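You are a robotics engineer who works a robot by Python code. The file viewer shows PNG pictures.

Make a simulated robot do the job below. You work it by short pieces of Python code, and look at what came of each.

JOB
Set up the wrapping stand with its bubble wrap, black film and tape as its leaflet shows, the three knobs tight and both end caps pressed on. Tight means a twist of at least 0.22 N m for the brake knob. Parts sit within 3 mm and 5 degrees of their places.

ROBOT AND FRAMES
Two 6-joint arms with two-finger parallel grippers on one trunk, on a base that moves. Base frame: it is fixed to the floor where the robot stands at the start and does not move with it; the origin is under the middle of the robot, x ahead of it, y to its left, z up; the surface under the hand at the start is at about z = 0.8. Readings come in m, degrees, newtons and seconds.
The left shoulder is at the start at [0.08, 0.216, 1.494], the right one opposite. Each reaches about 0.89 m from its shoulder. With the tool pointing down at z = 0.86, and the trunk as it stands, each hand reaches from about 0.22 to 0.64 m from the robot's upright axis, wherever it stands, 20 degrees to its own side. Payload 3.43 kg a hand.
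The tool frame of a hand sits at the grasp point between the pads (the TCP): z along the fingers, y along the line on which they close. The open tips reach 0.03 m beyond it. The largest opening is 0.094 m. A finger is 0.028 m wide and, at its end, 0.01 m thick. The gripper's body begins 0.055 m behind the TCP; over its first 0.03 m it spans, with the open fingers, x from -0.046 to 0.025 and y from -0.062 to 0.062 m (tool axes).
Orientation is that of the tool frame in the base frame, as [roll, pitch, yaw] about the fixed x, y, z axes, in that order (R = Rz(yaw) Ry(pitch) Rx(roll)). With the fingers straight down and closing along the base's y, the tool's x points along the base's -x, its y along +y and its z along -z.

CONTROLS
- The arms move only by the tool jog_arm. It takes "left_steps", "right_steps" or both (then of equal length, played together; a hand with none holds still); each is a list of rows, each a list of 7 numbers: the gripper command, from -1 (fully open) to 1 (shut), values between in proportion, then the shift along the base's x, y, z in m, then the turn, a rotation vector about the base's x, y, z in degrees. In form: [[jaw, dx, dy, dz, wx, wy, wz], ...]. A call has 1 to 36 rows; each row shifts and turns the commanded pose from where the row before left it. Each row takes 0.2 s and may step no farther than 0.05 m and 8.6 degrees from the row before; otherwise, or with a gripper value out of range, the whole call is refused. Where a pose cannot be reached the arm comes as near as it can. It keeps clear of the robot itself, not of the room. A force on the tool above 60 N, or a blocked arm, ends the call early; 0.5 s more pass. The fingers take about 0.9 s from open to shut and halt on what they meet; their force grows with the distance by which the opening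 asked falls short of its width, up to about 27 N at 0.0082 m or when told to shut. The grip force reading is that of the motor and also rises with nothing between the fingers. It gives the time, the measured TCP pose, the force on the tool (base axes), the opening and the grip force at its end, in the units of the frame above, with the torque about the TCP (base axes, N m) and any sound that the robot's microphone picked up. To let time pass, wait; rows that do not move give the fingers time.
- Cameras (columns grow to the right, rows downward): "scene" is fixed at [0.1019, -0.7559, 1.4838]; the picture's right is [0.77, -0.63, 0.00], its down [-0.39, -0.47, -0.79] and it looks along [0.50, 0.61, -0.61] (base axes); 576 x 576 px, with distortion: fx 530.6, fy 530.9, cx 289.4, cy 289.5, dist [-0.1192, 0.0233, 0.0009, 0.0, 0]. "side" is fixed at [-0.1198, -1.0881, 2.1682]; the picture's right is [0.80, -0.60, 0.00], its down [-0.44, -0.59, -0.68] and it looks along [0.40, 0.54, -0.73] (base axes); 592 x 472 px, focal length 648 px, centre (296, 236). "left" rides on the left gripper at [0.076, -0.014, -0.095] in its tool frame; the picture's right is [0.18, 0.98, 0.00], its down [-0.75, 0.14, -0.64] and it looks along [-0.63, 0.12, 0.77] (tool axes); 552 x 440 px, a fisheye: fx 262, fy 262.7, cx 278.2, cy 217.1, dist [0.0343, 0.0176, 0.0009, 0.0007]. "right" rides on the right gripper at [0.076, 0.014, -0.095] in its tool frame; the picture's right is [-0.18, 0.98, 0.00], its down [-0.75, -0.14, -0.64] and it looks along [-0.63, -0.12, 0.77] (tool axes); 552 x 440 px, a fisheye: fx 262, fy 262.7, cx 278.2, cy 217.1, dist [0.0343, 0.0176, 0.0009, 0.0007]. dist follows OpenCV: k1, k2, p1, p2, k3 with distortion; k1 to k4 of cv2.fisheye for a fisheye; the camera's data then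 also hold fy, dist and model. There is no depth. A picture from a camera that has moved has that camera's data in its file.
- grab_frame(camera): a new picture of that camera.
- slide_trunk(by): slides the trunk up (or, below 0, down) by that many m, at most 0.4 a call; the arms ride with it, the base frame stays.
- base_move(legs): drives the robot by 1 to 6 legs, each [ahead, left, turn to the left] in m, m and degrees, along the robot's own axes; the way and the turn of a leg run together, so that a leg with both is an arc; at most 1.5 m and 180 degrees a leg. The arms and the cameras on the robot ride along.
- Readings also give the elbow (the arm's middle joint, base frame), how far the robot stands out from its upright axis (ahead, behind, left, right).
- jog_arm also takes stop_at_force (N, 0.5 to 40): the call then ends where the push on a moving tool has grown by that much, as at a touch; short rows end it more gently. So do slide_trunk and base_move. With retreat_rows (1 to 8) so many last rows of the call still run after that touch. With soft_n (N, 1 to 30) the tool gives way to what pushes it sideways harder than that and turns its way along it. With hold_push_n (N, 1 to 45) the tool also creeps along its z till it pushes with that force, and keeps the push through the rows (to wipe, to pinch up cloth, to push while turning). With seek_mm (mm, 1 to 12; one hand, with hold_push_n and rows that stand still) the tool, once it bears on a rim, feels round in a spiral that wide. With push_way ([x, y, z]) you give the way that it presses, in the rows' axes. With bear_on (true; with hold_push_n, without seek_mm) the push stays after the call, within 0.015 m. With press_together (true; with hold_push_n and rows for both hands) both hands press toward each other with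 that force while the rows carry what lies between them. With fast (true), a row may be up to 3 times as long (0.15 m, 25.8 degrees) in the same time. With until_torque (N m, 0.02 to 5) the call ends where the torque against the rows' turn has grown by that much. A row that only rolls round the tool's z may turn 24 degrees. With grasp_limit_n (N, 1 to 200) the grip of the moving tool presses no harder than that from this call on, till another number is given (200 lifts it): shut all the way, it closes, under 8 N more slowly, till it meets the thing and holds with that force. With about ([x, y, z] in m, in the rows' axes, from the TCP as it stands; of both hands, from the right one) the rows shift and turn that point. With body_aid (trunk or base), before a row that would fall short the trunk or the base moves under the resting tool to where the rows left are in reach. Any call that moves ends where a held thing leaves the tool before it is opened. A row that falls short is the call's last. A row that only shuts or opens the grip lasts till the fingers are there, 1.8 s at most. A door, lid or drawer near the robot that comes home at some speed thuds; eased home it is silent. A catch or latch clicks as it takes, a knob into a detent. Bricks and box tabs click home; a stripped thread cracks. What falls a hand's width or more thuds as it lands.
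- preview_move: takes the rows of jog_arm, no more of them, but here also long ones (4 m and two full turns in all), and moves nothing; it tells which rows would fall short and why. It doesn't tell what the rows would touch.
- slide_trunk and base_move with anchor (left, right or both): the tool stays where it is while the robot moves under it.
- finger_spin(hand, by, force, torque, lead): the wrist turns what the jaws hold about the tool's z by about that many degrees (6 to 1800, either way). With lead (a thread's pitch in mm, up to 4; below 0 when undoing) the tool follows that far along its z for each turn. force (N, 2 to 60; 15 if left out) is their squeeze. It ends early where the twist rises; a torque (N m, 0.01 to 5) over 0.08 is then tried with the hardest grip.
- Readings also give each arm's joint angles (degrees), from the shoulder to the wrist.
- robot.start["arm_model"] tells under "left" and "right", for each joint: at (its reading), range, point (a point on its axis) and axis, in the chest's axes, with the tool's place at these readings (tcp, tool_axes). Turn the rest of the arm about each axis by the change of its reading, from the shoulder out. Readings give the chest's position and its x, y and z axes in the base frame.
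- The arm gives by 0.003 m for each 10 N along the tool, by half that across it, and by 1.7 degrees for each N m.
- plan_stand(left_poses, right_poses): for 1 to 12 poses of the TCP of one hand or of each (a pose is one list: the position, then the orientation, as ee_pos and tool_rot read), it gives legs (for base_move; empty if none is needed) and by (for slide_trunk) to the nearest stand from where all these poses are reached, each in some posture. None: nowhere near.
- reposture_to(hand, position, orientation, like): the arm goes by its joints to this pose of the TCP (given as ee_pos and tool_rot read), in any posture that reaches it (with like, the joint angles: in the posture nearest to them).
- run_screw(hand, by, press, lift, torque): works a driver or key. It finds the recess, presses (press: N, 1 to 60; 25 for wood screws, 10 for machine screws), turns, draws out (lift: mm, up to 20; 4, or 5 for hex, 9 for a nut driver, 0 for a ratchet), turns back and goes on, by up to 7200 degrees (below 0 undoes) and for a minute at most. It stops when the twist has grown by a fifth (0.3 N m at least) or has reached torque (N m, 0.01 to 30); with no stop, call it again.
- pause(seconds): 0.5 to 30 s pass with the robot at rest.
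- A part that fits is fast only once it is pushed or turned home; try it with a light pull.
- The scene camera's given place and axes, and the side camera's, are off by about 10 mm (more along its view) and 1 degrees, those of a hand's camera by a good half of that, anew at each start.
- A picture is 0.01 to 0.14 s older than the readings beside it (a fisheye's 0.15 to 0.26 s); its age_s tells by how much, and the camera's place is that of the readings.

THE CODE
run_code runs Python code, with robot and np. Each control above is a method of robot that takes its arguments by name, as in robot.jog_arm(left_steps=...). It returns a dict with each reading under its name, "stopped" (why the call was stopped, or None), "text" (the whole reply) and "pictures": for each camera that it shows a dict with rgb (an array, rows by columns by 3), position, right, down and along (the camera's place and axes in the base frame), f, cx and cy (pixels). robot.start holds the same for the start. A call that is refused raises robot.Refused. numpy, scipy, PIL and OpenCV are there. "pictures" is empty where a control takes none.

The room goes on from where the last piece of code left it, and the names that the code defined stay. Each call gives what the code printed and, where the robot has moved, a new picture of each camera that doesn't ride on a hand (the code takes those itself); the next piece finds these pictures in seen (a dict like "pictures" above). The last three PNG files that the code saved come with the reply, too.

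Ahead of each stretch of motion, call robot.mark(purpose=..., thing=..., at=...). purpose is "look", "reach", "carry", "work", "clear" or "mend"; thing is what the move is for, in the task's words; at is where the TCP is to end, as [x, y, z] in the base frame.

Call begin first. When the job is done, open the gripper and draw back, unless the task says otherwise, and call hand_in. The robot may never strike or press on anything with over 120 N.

Request:
begin()

```text
The code runs in /workdir/runs/start0.
time_s: 0.0
left_ee_pos: [0.5724, 0.0379, 1.0225]
left_tool_rot: [180.0, 0.1, -180.0]
left_ft_force: [-0.2, 0.4, -0.3]
left_ft_torque: [0.0, 0.01, 0.01]
left_grip_width: 0.0939
left_finger_force: 0.0
left_joint angles: [-19.9, 28.7, 0.0, 74.0, 0.0, -102.7, 20.1]
left_elbow: [0.274, 0.1462, 1.1935]
right_ee_pos: [0.4283, -0.3177, 1.0229]
right_tool_rot: [179.9, 0.0, 180.0]
right_ft_force: [-0.2, 0.1, -1.1]
right_ft_torque: [-0.01, 0.02, -0.01]
right_grip_width: 0.0941
right_finger_force: 0.1
right_joint angles: [16.2, 3.1, 0.0, 110.6, 0.0, -113.6, -16.2]
right_elbow: [0.1341, -0.2309, 1.1324]
trunk travel left (down, up): [-0.826, 0.014]
robot x, y, heading: [0.0023, 0.0002, -0.2]
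stands out: [0.622, 0.332, 0.305, 0.379]
chest position: [0.0007, -0.0003, 1.4935]
chest axes: [[1.0, 0.0, -0.0002], [0.0, 1.0, 0.0001], [0.0002, -0.0001, 1.0]]
at 0 s; pictures: scene, side
```

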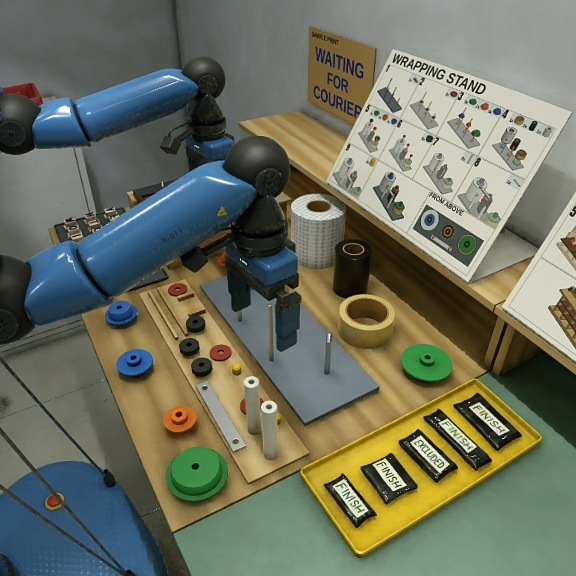

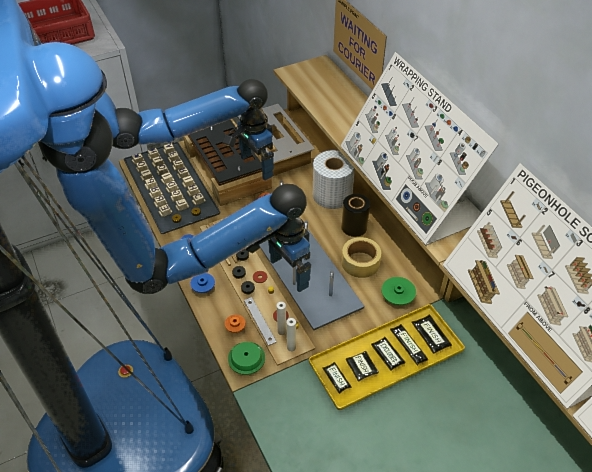

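```python
from PIL import Image
import cv2, os, json
print(robot.start.keys())
print({k:v for k,v in robot.start.items() if k not in('pictures','text')})
P={}
for c in ['scene','side','left','right']:
    r=robot.grab_frame(camera=c)
    P[c]=r['pictures'][c]
    print(c,{k:v for k,v in P[c].items() if k!='rgb'})
def save(name,img,s=1):
    im=Image.fromarray(np.ascontiguousarray(img))
    if s!=1: im=im.resize((int(im.width*s),int(im.height*s)),Image.LANCZOS)
    im.save(name)
save('l.png',P['left']['rgb'],2)
save('r.png',P['right']['rgb'],2)
save('leaf.png',P['scene']['rgb'][40:290,320:576],5)
print(os.getcwd(),os.listdir('.'))
```

```text
dict_keys(['stopped', 'text', 'time_s', 'left_ee_pos', 'left_tool_rot', 'left_ft_force', 'left_ft_torque', 'left_grip_width', 'left_finger_force', 'left_joint angles', 'left_elbow', 'right_ee_pos', 'right_tool_rot', 'right_ft_force', 'right_ft_torque', 'right_grip_width', 'right_finger_force', 'right_joint angles', 'right_elbow', 'trunk travel left (down, up)', 'robot x, y, heading', 'stands out', 'chest position', 'chest axes', 'pictures', 'arm_model'])
{'stopped': None, 'time_s': 0.0, 'left_ee_pos': [0.5724, 0.0379, 1.0225], 'left_tool_rot': [180.0, 0.1, -180.0], 'left_ft_force': [-0.2, 0.4, -0.3], 'left_ft_torque': [0.0, 0.01, 0.01], 'left_grip_width': 0.0939, 'left_finger_force': 0.0, 'left_joint angles': [-19.9, 28.7, 0.0, 74.0, 0.0, -102.7, 20.1], 'left_elbow': [0.274, 0.1462, 1.1935], 'right_ee_pos': [0.4283, -0.3177, 1.0229], 'right_tool_rot': [179.9, 0.0, 180.0], 'right_ft_force': [-0.2, 0.1, -1.1], 'right_ft_torque': [-0.01, 0.02, -0.01], 'right_grip_width': 0.0941, 'right_finger_force': 0.1, 'right_joint angles': [16.2, 3.1, 0.0, 110.6, 0.0, -113.6, -16.2], 'right_elbow': [0.1341, -0.2309, 1.1324], 'trunk travel left (down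, up)': [-0.826, 0.014], 'robot x, y, heading': [0.0023, 0.0002, -0.2], 'stands out': [0.622, 0.332, 0.305, 0.379], 'chest position': [0.0007, -0.0003, 1.4935], 'chest axes': [[1.0, 0.0, -0.0002], [0.0, 1.0, 0.0001], [0.0002, -0.0001, 1.0]], 'arm_model': {'left': {'at': [-19.94, 28.73, 0.0, 73.97, 0.02, -102.69, 20.09], 'range': [[-107.0, 107.0], [-66.0, 124.0], [0.0, 0.0], [2.0, 147.0], [-164.0, 164.0], [-115.0, 115.0], [-172.0, 172.0]], 'point': [[0.0796, 0.2157, 0.1021], [0.0797, 0.2157, 0.0002], [0.1288, 0.1979, -0.0951], [0.274, 0.1452, -0.2998], [0.3749, 0.1086, -0.3135], [0.5729, 0.0368, -0.2659], [0.5729, 0.0368, -0.3359]], 'axis': [[-0.0002, 0.0001, 1.0], [-0.341, -0.9401, 0.0], [0.0, 0.0, 0.0], [-0.341, -0.9401, 0.0], [-0.917, 0.3326, -0.2202], [-0.3411, -0.94, 0.0004], [-0.0004, 0.0005, 1.0]], 'slides': [False, False, False, False, False, False, False], 'tcp': [0.573, 0.0367, -0.4709], 'tool_axes': [[-1.0, -0.0026, -0.0004], [-0.0026, 1.0, -0.0005], [0.0004, -0.0005, -1.0]]}, 'right': {'at': [16.16, 3.07, 0.0, 110.56, -0.01, -113.64, -16.17], 'range': [[-107.0, 107.0], [-66.0, 124.0], [0.0, 0.0], [2.0, 147.0], [-164.0, 164.0], [-115.0, 115.0], [-172.0, 172.0]], 'point': [[0.0796, -0.2155, 0.1021], [0.0797, -0.2155, 0.0002], [0.0853, -0.2172, -0.1083], [0.1339, -0.2313, -0.3597], [0.2375, -0.2613, -0.3528], [0.4275, -0.3164, -0.2662], [0.4275, -0.3164, -0.3362]], 'axis': [[0.0002, -0.0001, -1.0], [-0.2784, -0.9605, 0.0], [0.0, 0.0, 0.0], [-0.2784, -0.9605, 0.0], [0.8798, -0.255, 0.4011], [-0.2784, -0.9605, 0.0001], [0.0001, -0.0002, -1.0]], 'slides': [False, False, False, False, False, False, False], 'tcp': [0.4275, -0.3164, -0.4712], 'tool_axes': [[-1.0, 0.0, -0.0001], [0.0, 1.0, -0.0002], [0.0001, -0.0002, -1.0]]}}}
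scene {'position': array([ 0.1019, -0.7559,  1.4838]), 'right': array([ 0.7732, -0.6341,  0.    ]), 'down': array([-0.3872, -0.4721, -0.7919]), 'along': array([ 0.5022,  0.6123, -0.6106]), 'f': 530.6, 'cx': 289.4, 'cy': 289.5, 'fy': 530.9, 'dist': array([-0.1192,  0.0233,  0.0009,  0.    ,  0.    ]), 'model': 'radial', 'age_s': 0.088}
side {'position': array([-0.1198, -1.0881,  2.1682]), 'right': array([ 0.8026, -0.5965,  0.    ]), 'down': array([-0.438 , -0.5894, -0.6788]), 'along': array([ 0.4049,  0.5448, -0.7343]), 'f': 648.4, 'cx': 296.0, 'cy': 236.0, 'age_s': 0.091}
left {'position': array([0.4965, 0.022 , 1.1182]), 'right': array([-1.842e-01,  9.829e-01,  2.000e-04]), 'down': array([0.7541, 0.1412, 0.6415]), 'along': array([ 0.6305,  0.1182, -0.7671]), 'f': 262.0, 'cx': 278.2, 'cy': 217.1, 'fy': 262.7, 'dist': array([0.0343, 0.0176, 0.0009, 0.0007]), 'model': 'fisheye', 'age_s': 0.223}
right {'position': array([ 0.3521, -0.3025,  1.1168]), 'right': array([ 1.832e-01,  9.831e-01, -5.000e-04]), 'down': array([ 0.7535, -0.14  ,  0.6424]), 'along': array([ 0.6315, -0.118 , -0.7664]), 'f': 262.0, 'cx': 278.2, 'cy': 217.1, 'fy': 262.7, 'dist': array([0.0343, 0.0176, 0.0009, 0.0007]), 'model': 'fisheye', 'age_s': 0.205}
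/workdir/runs/start0 ['now.json', '.link', 'r.png', 'leaf.png', '.new', '.mark', '.shown', 'l.png', 'printed.txt', 'pics']
at 0 s; pictures: l.png, r.png, leaf.png
```

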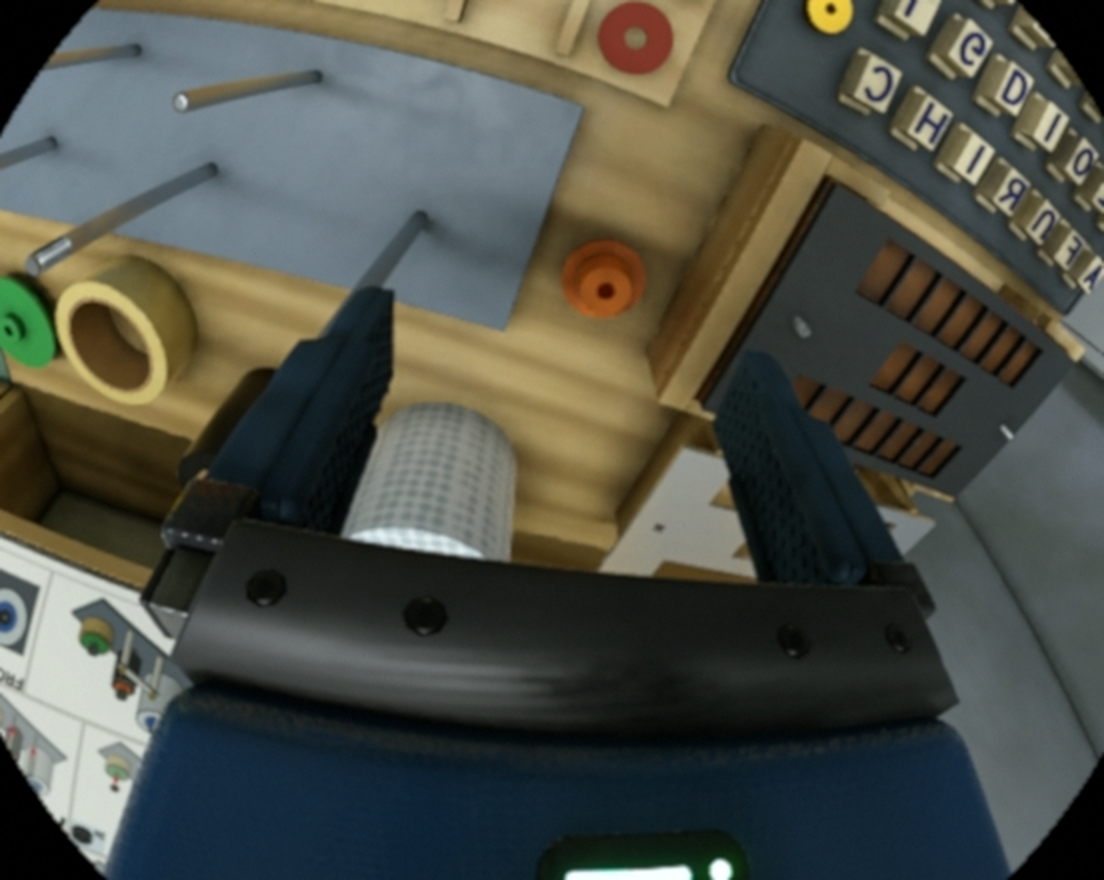

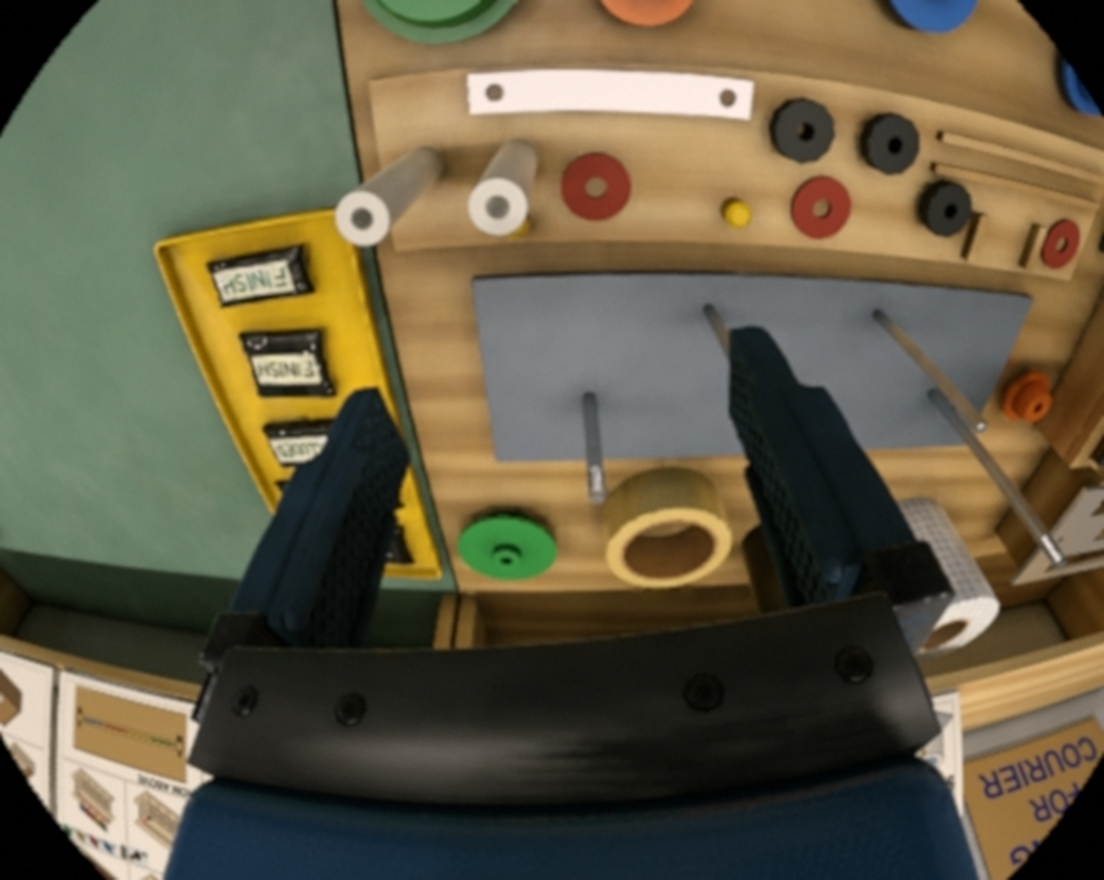

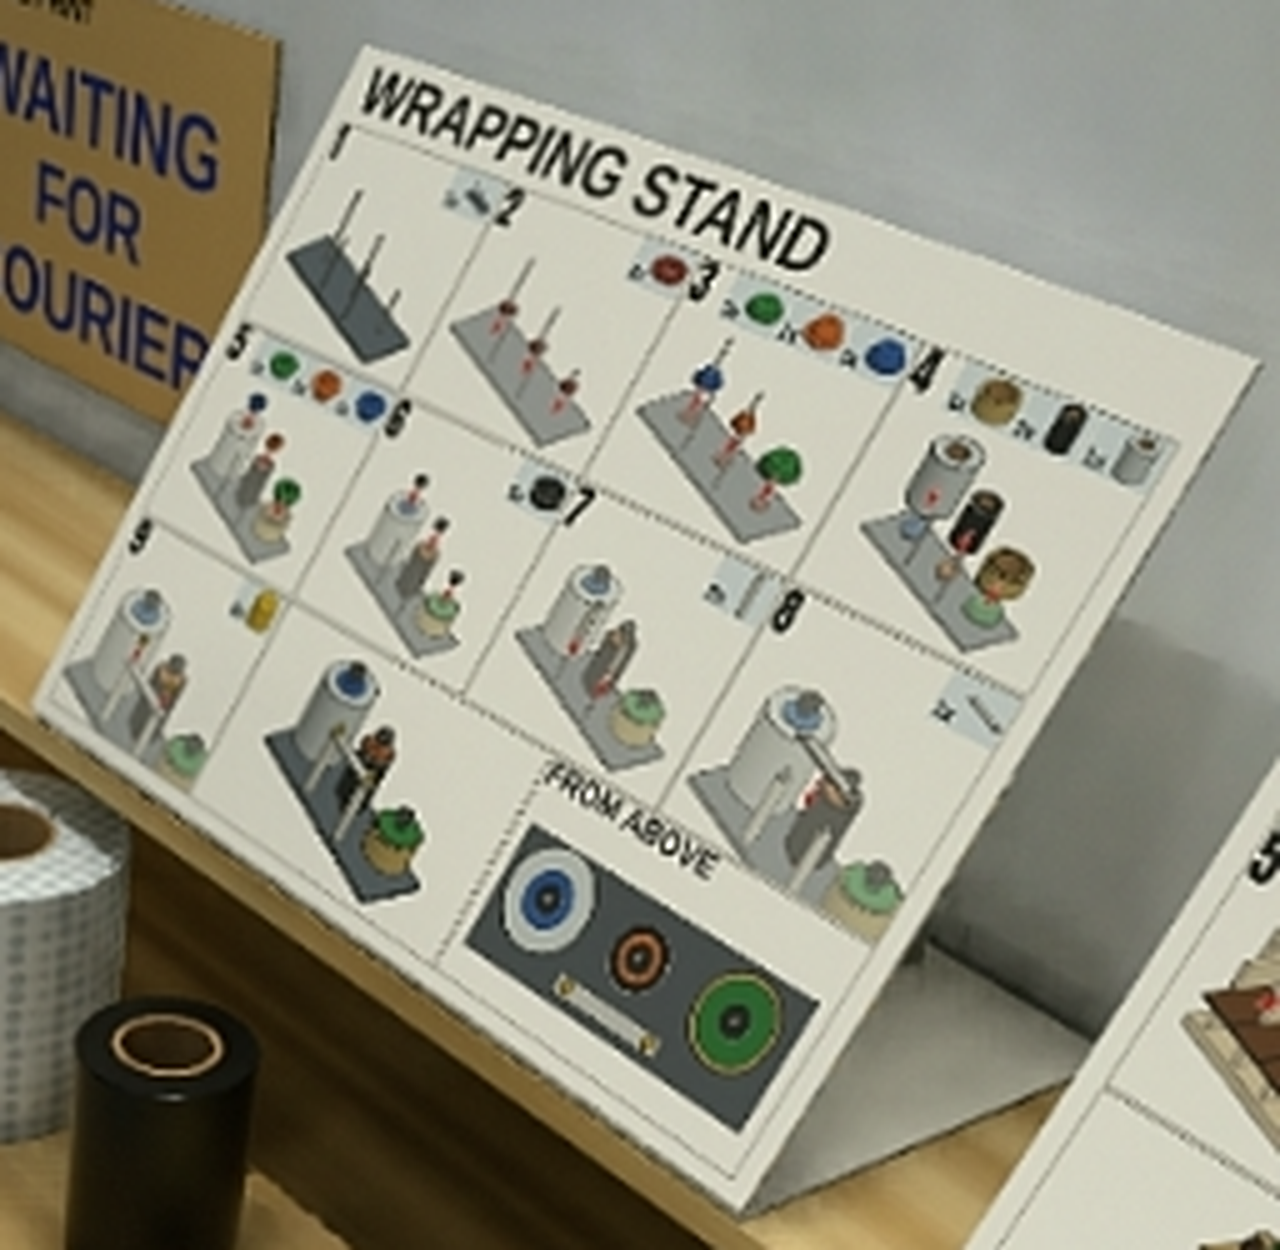

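```python
def grab(c,n=1):
    ps=[robot.grab_frame(camera=c)['pictures'][c] for i in range(n)]
    p=dict(ps[-1]); p['rgb']=np.clip(np.mean([q['rgb'].astype(np.float32) for q in ps],0)+.5,0,255).astype(np.uint8)
    return p
S0=grab('scene',6); D0=grab('side',6); L0=grab('left',4); R0=grab('right',4)
def crop(p,x0,y0,x1,y1,s,name,grid=0):
    from PIL import ImageDraw
    img=p['rgb'] if isinstance(p,dict) else p
    im=Image.fromarray(np.ascontiguousarray(img[y0:y1,x0:x1])).resize(((x1-x0)*s,(y1-y0)*s),Image.BICUBIC)
    if grid:
        d=ImageDraw.Draw(im)
        for x in range((x0//grid+1)*grid,x1,grid):
            X=(x-x0+.5)*s; d.line([(X,0),(X,8)],fill=(255,0,255)); d.text((X+2,8),str(x),fill=(255,0,255))
        for y in range((y0//grid+1)*grid,y1,grid):
            Y=(y-y0+.5)*s; d.line([(0,Y),(8,Y)],fill=(255,0,255)); d.text((10,Y-5),str(y),fill=(255,0,255))
    im.save(name); return im
# rectify leaflet
src=np.float32([[392.5,48.5],[571.5,111.5],[467.5,282.5],[326.5,183]])
dst=np.float32([[0,0],[1400,0],[1400,1200],[0,1200]])
H=cv2.getPerspectiveTransform(src,dst)
save('leaf.png',cv2.warpPerspective(S0['rgb'],H,(1400,1200),flags=cv2.INTER_LANCZOS4))
crop(S0,90,240,330,520,5,'a.png',20)
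crop(S0,190,180,470,440,5,'b.png',20)
```

```text
at 0 s; pictures: leaf.png, a.png, b.png
```

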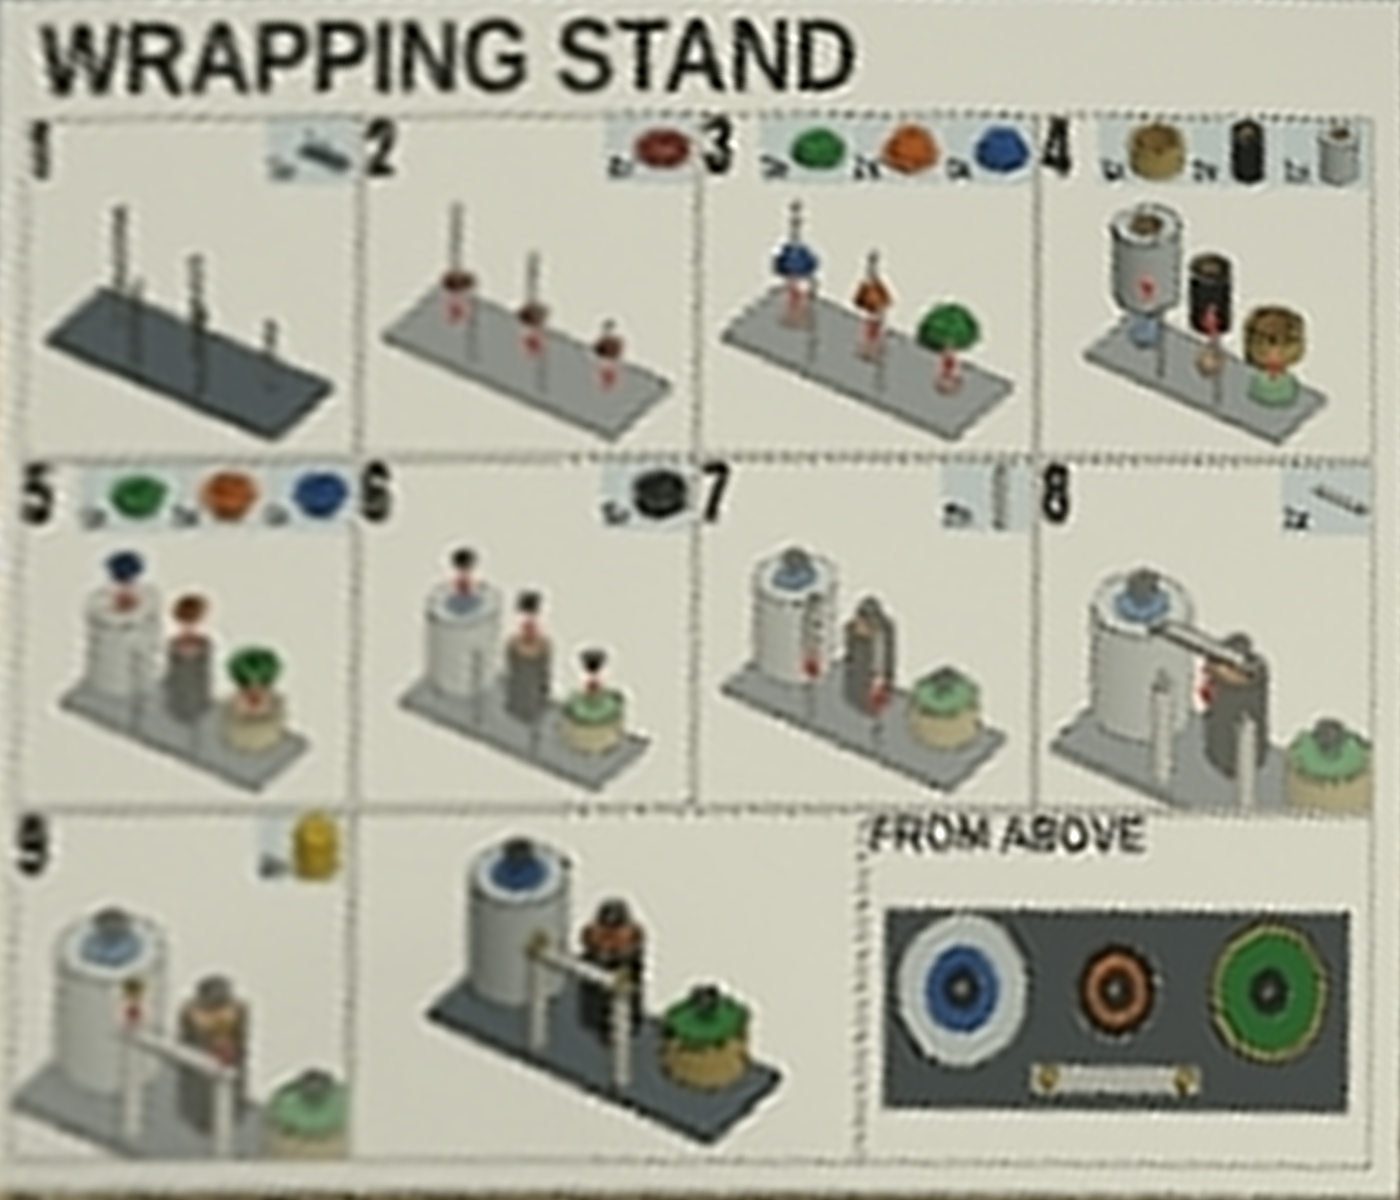

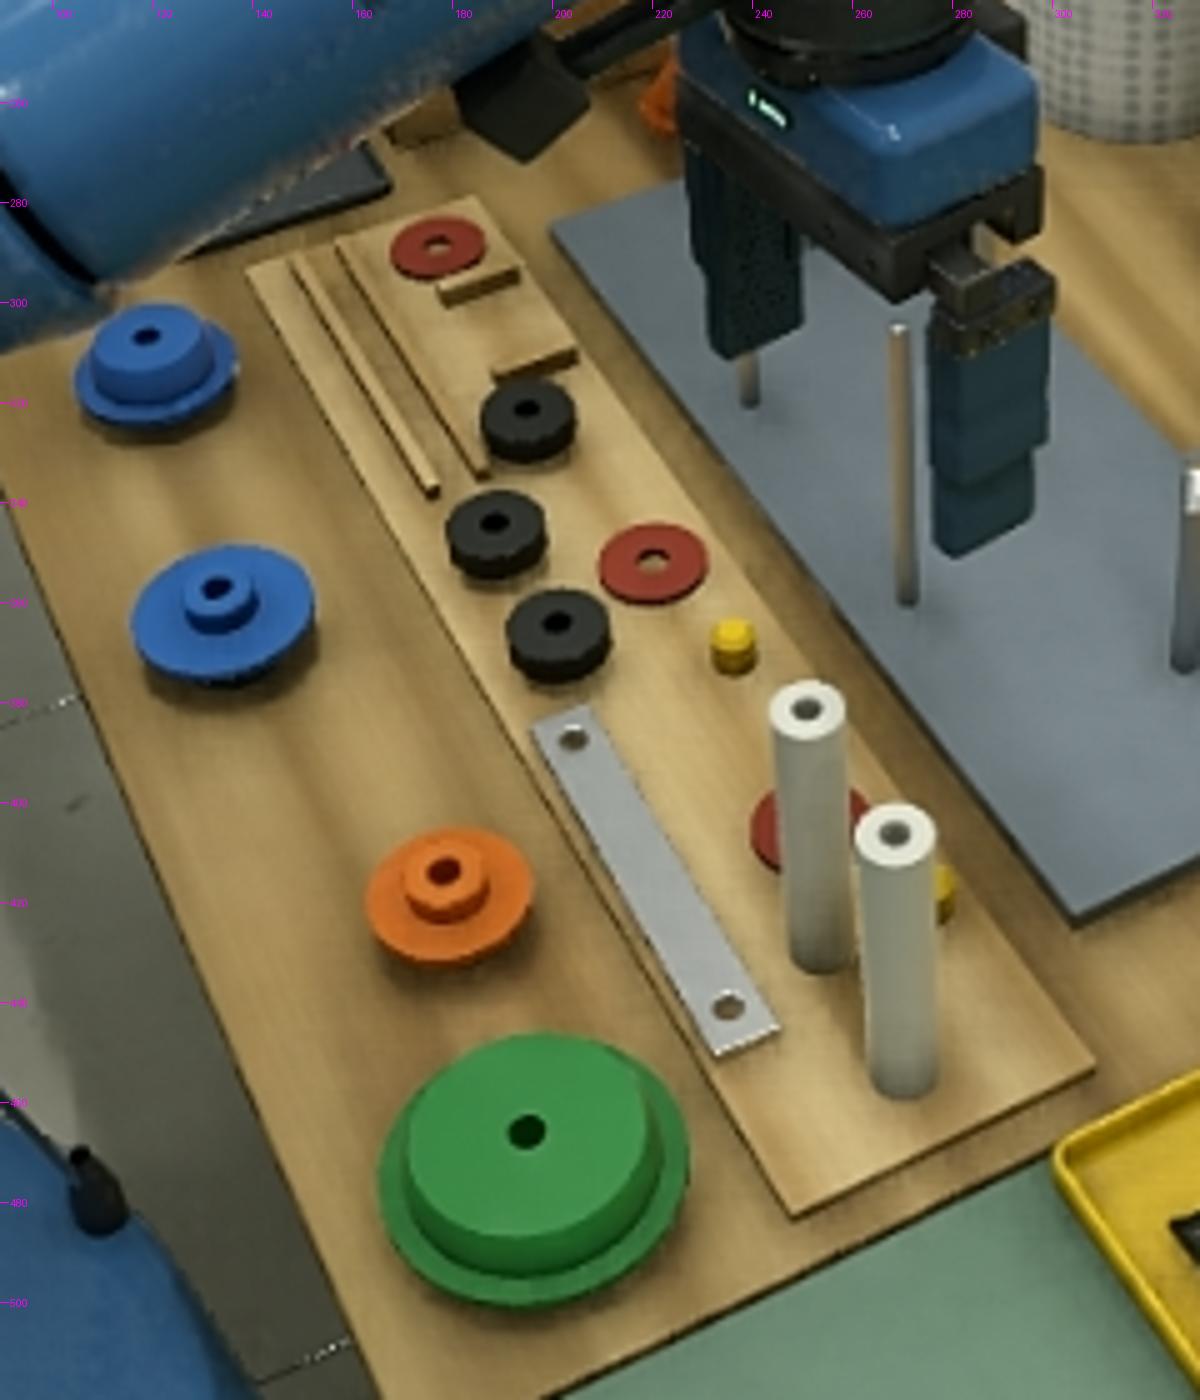

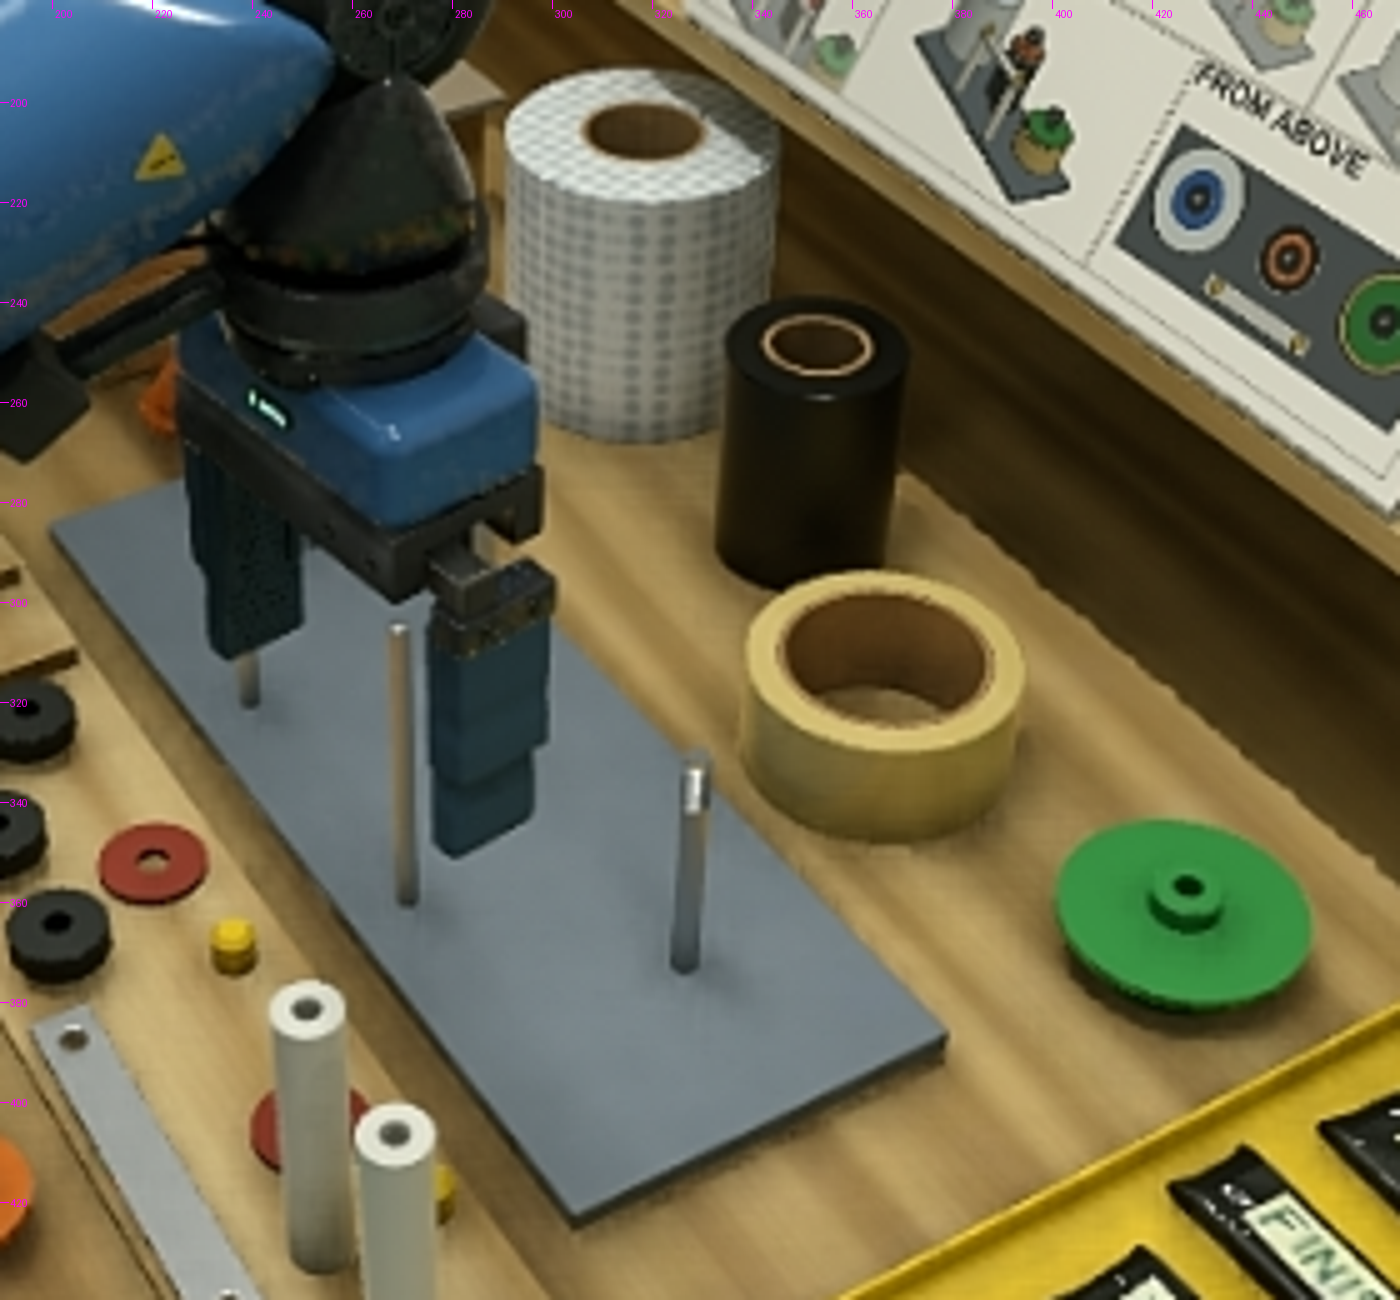

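```python
import time
from scipy.spatial.transform import Rotation as Rot
from scipy.optimize import least_squares
def camR(p): return np.array([p['right'],p['down'],p['along']]).T
def proj_c(p,Xc):
    Xc=np.atleast_2d(Xc); x,y,z=Xc.T
    fy=p.get('fy',p['f'])
    if p.get('model')=='fisheye':
        r=np.hypot(x,y)+1e-12; th=np.arctan2(r,z); k=p['dist']
        td=th*(1+k[0]*th**2+k[1]*th**4+k[2]*th**6+k[3]*th**8)
        return np.c_[p['f']*td*x/r+p['cx'],fy*td*y/r+p['cy']]
    a,b=x/z,y/z
    if p.get('model')=='radial':
        k1,k2,p1,p2,k3=p['dist']; r2=a*a+b*b; g=1+k1*r2+k2*r2**2+k3*r2**3
        a,b=a*g+2*p1*a*b+p2*(r2+2*a*a), b*g+p1*(r2+2*b*b)+2*p2*a*b
    return np.c_[p['f']*a+p['cx'],fy*b+p['cy']]
def proj(p,X):
    return proj_c(p,(np.atleast_2d(X)-p['position'])@camR(p))
def ray_c(p,uv):
    uv=np.atleast_2d(np.array(uv,float)); fy=p.get('fy',p['f'])
    a=(uv[:,0]-p['cx'])/p['f']; b=(uv[:,1]-p['cy'])/fy
    if p.get('model')=='fisheye':
        td=np.hypot(a,b)+1e-12; th=td.copy(); k=p['dist']
        for i in range(30): th=td/(1+k[0]*th**2+k[1]*th**4+k[2]*th**6+k[3]*th**8)
        return np.c_[np.sin(th)*a/td,np.sin(th)*b/td,np.cos(th)]
    if p.get('model')=='radial':
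        K=np.array([[p['f'],0,p['cx']],[0,fy,p['cy']],[0,0,1]])
        u=cv2.undistortPoints(uv.reshape(-1,1,2),K,np.array(p['dist'])).reshape(-1,2); a,b=u.T
    d=np.c_[a,b,np.ones_like(a)]; return d/np.linalg.norm(d,axis=1)[:,None]
def ray(p,uv): return ray_c(p,uv)@camR(p).T
def onz(p,uv,z):
    d=ray(p,uv); t=(z-p['position'][2])/d[:,2]; return np.squeeze(p['position']+d*t[:,None])
def tri(obs):
    A=np.zeros((3,3)); b=np.zeros(3)
    for p,uv in obs:
        d=ray(p,uv)[0]; M=np.eye(3)-np.outer(d,d); A+=M; b+=M@p['position']
    X=np.linalg.solve(A,b); return X,[np.round(proj(p,X)[0]-uv,1) for p,uv in obs]
np.set_printoptions(precision=4,suppress=True,linewidth=160)
crop(D0,170,130,450,390,5,'a.png',20)
crop(R0,170,0,370,160,7,'b.png',10)
crop(R0,350,0,552,230,7,'c.png',10)
```

```text
at 0 s; pictures: a.png, b.png, c.png
```

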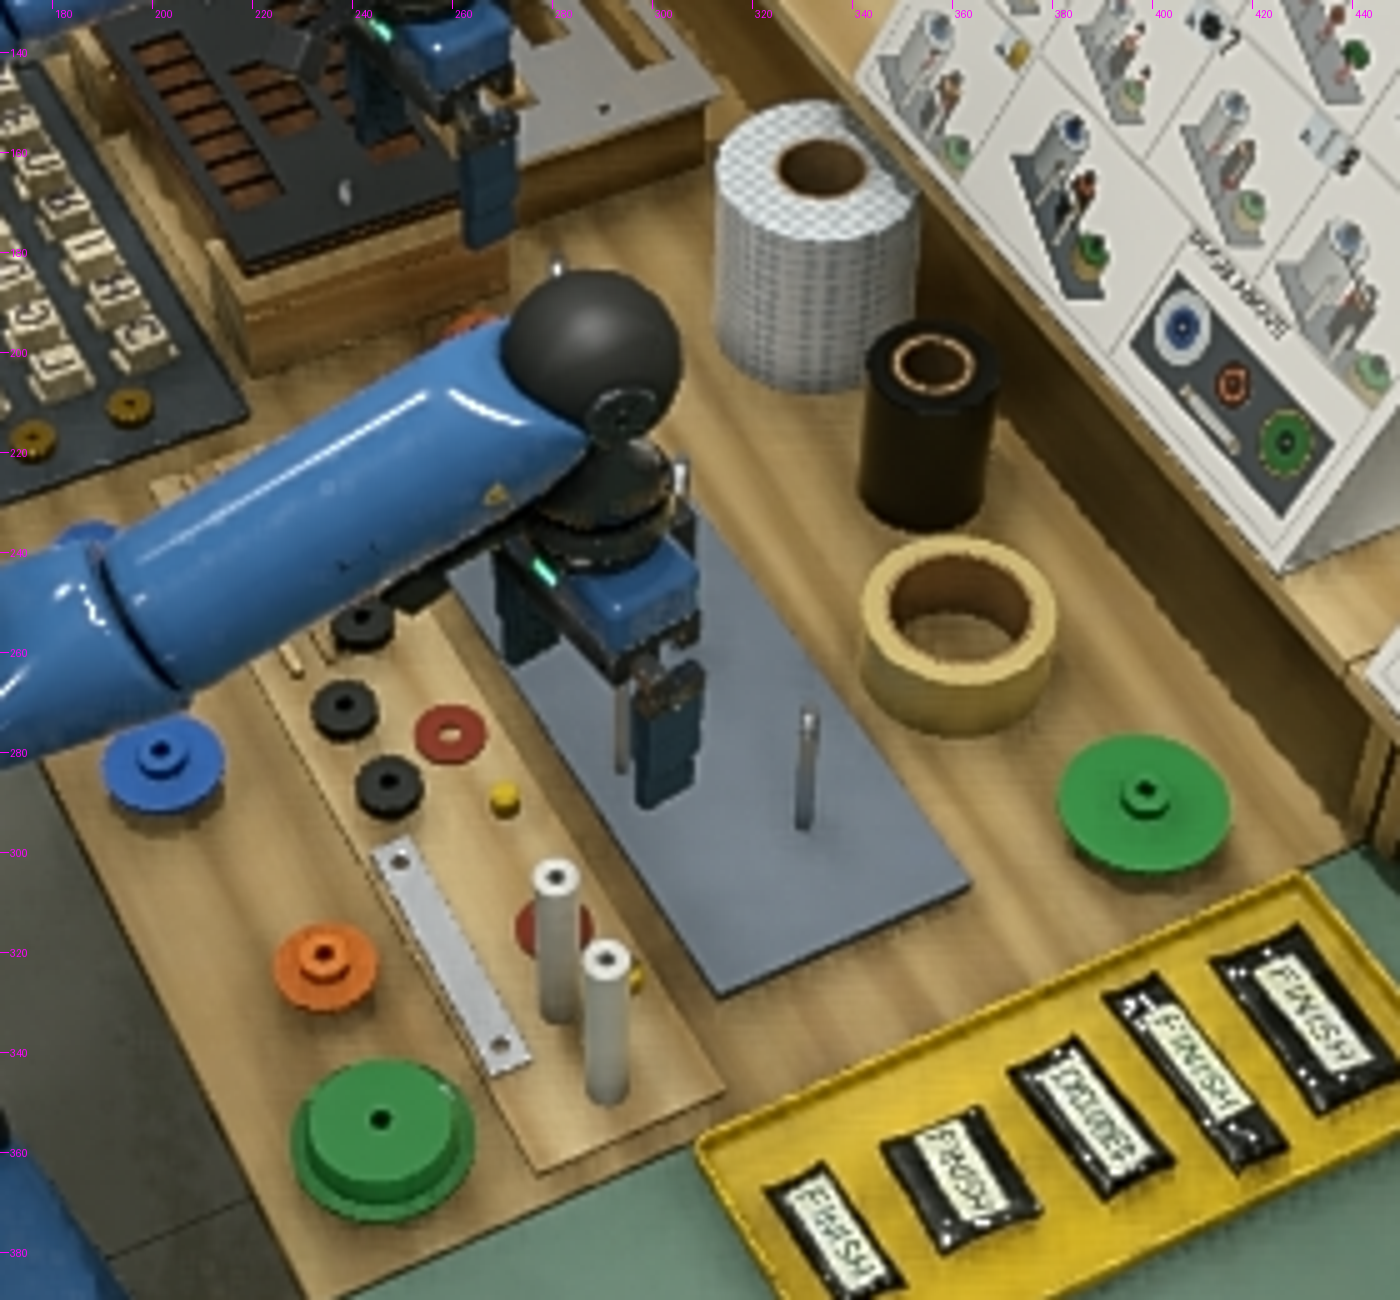

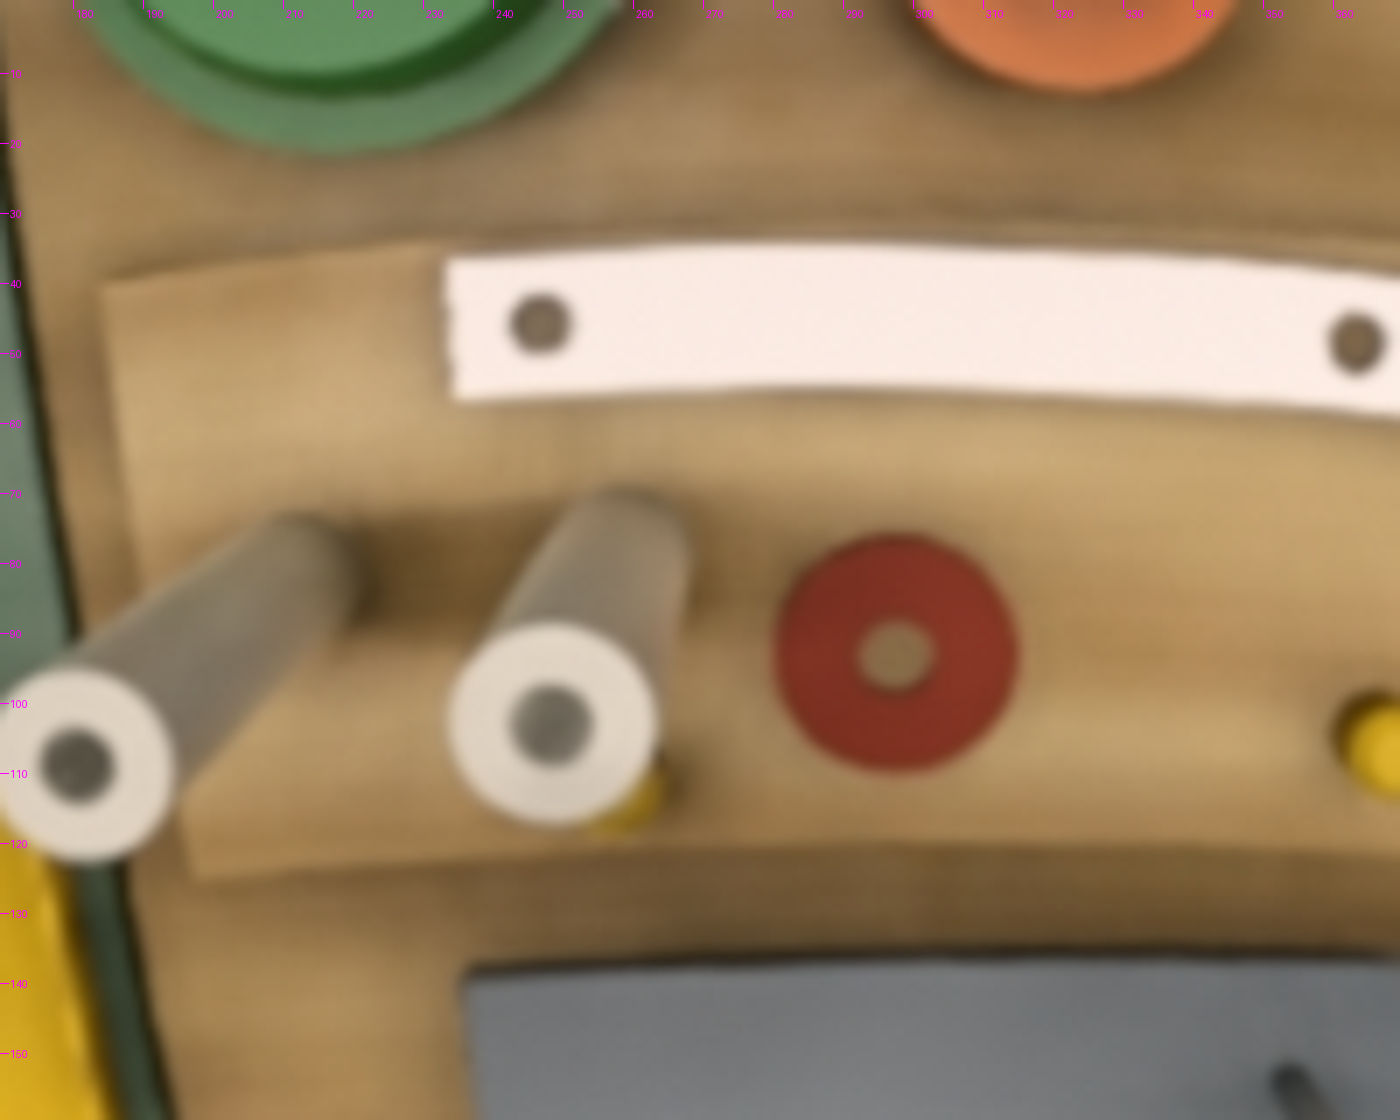

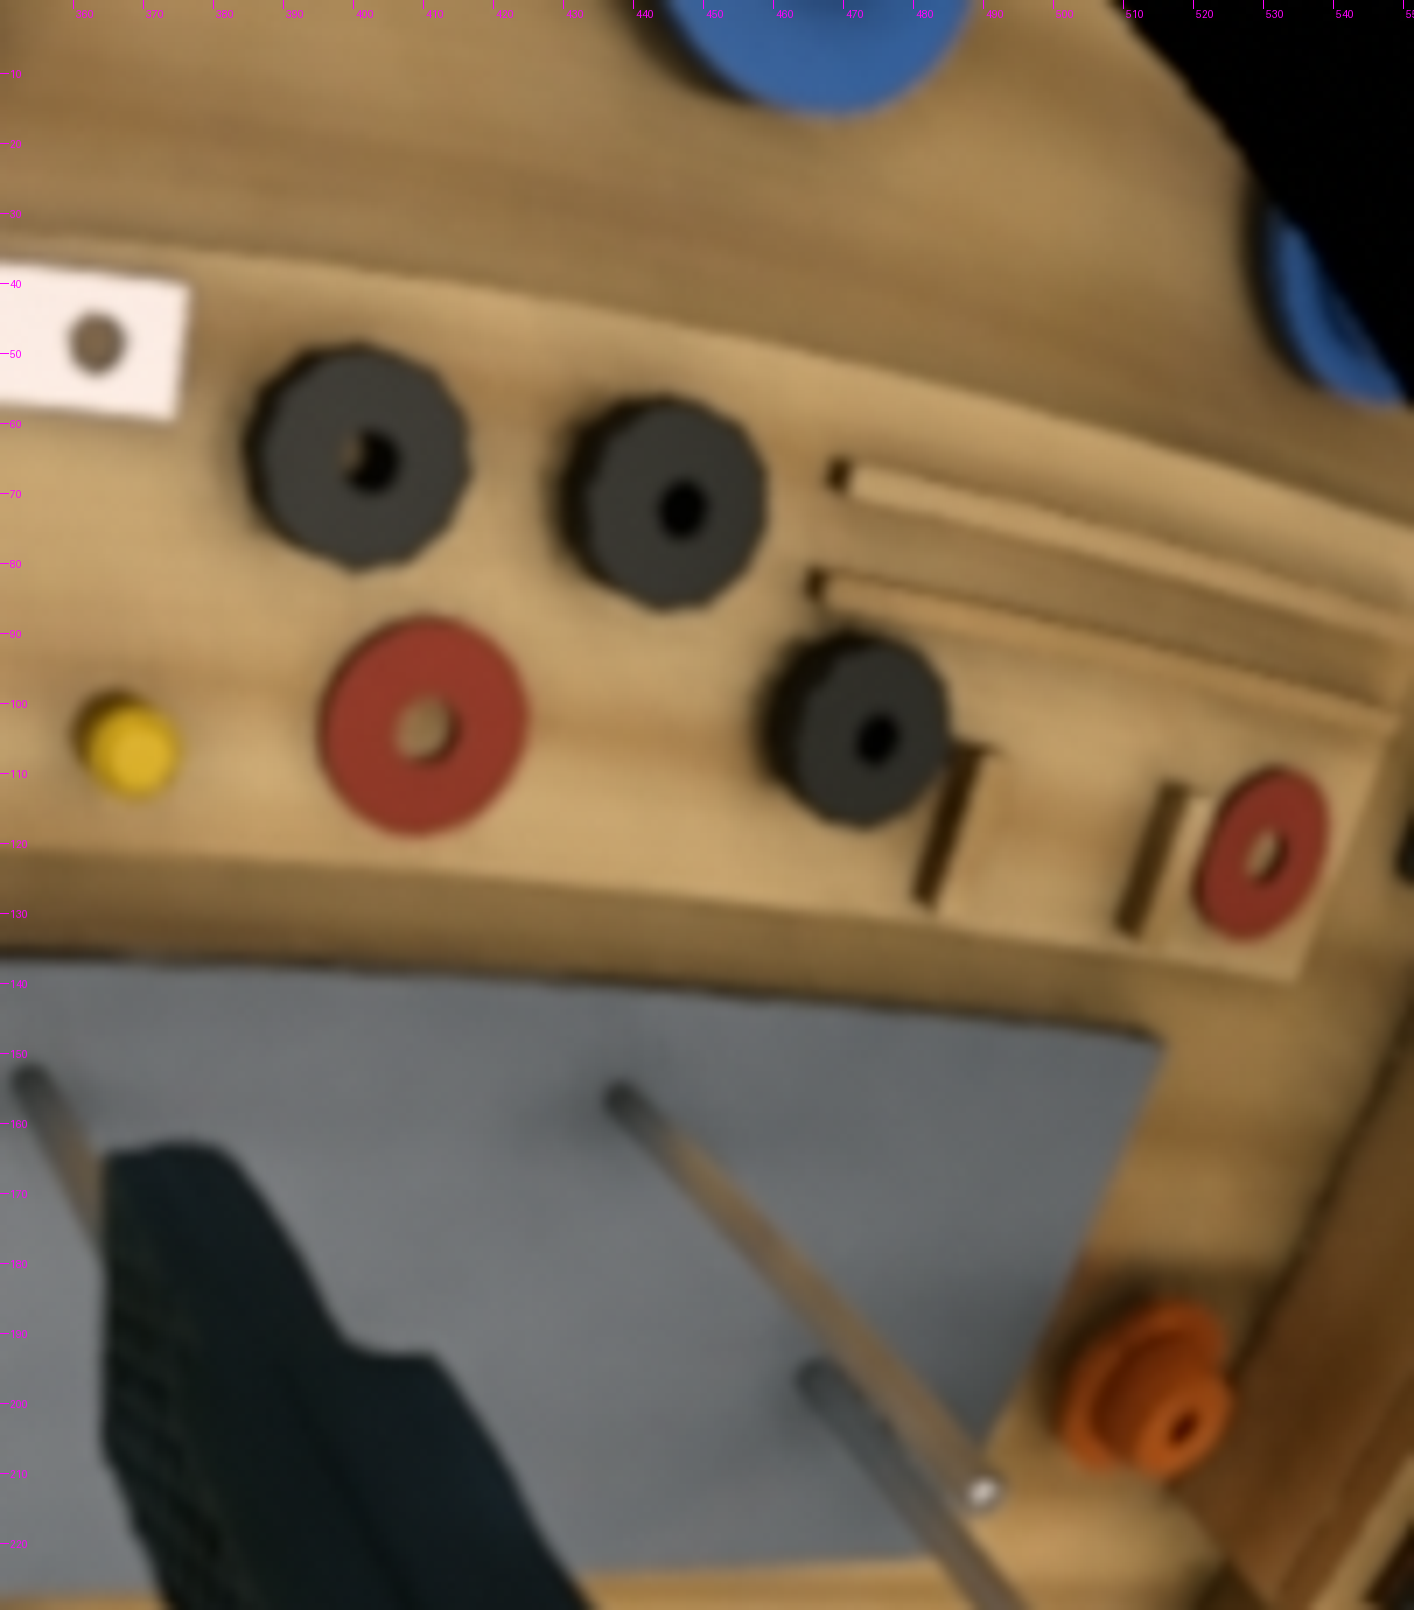

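```python
crop(L0,0,0,200,210,7,'a.png',10)
crop(L0,180,0,380,210,7,'b.png',10)
crop(R0,210,170,410,330,7,'c.png',10)
```

```text
at 0 s; pictures: a.png, b.png, c.png
```

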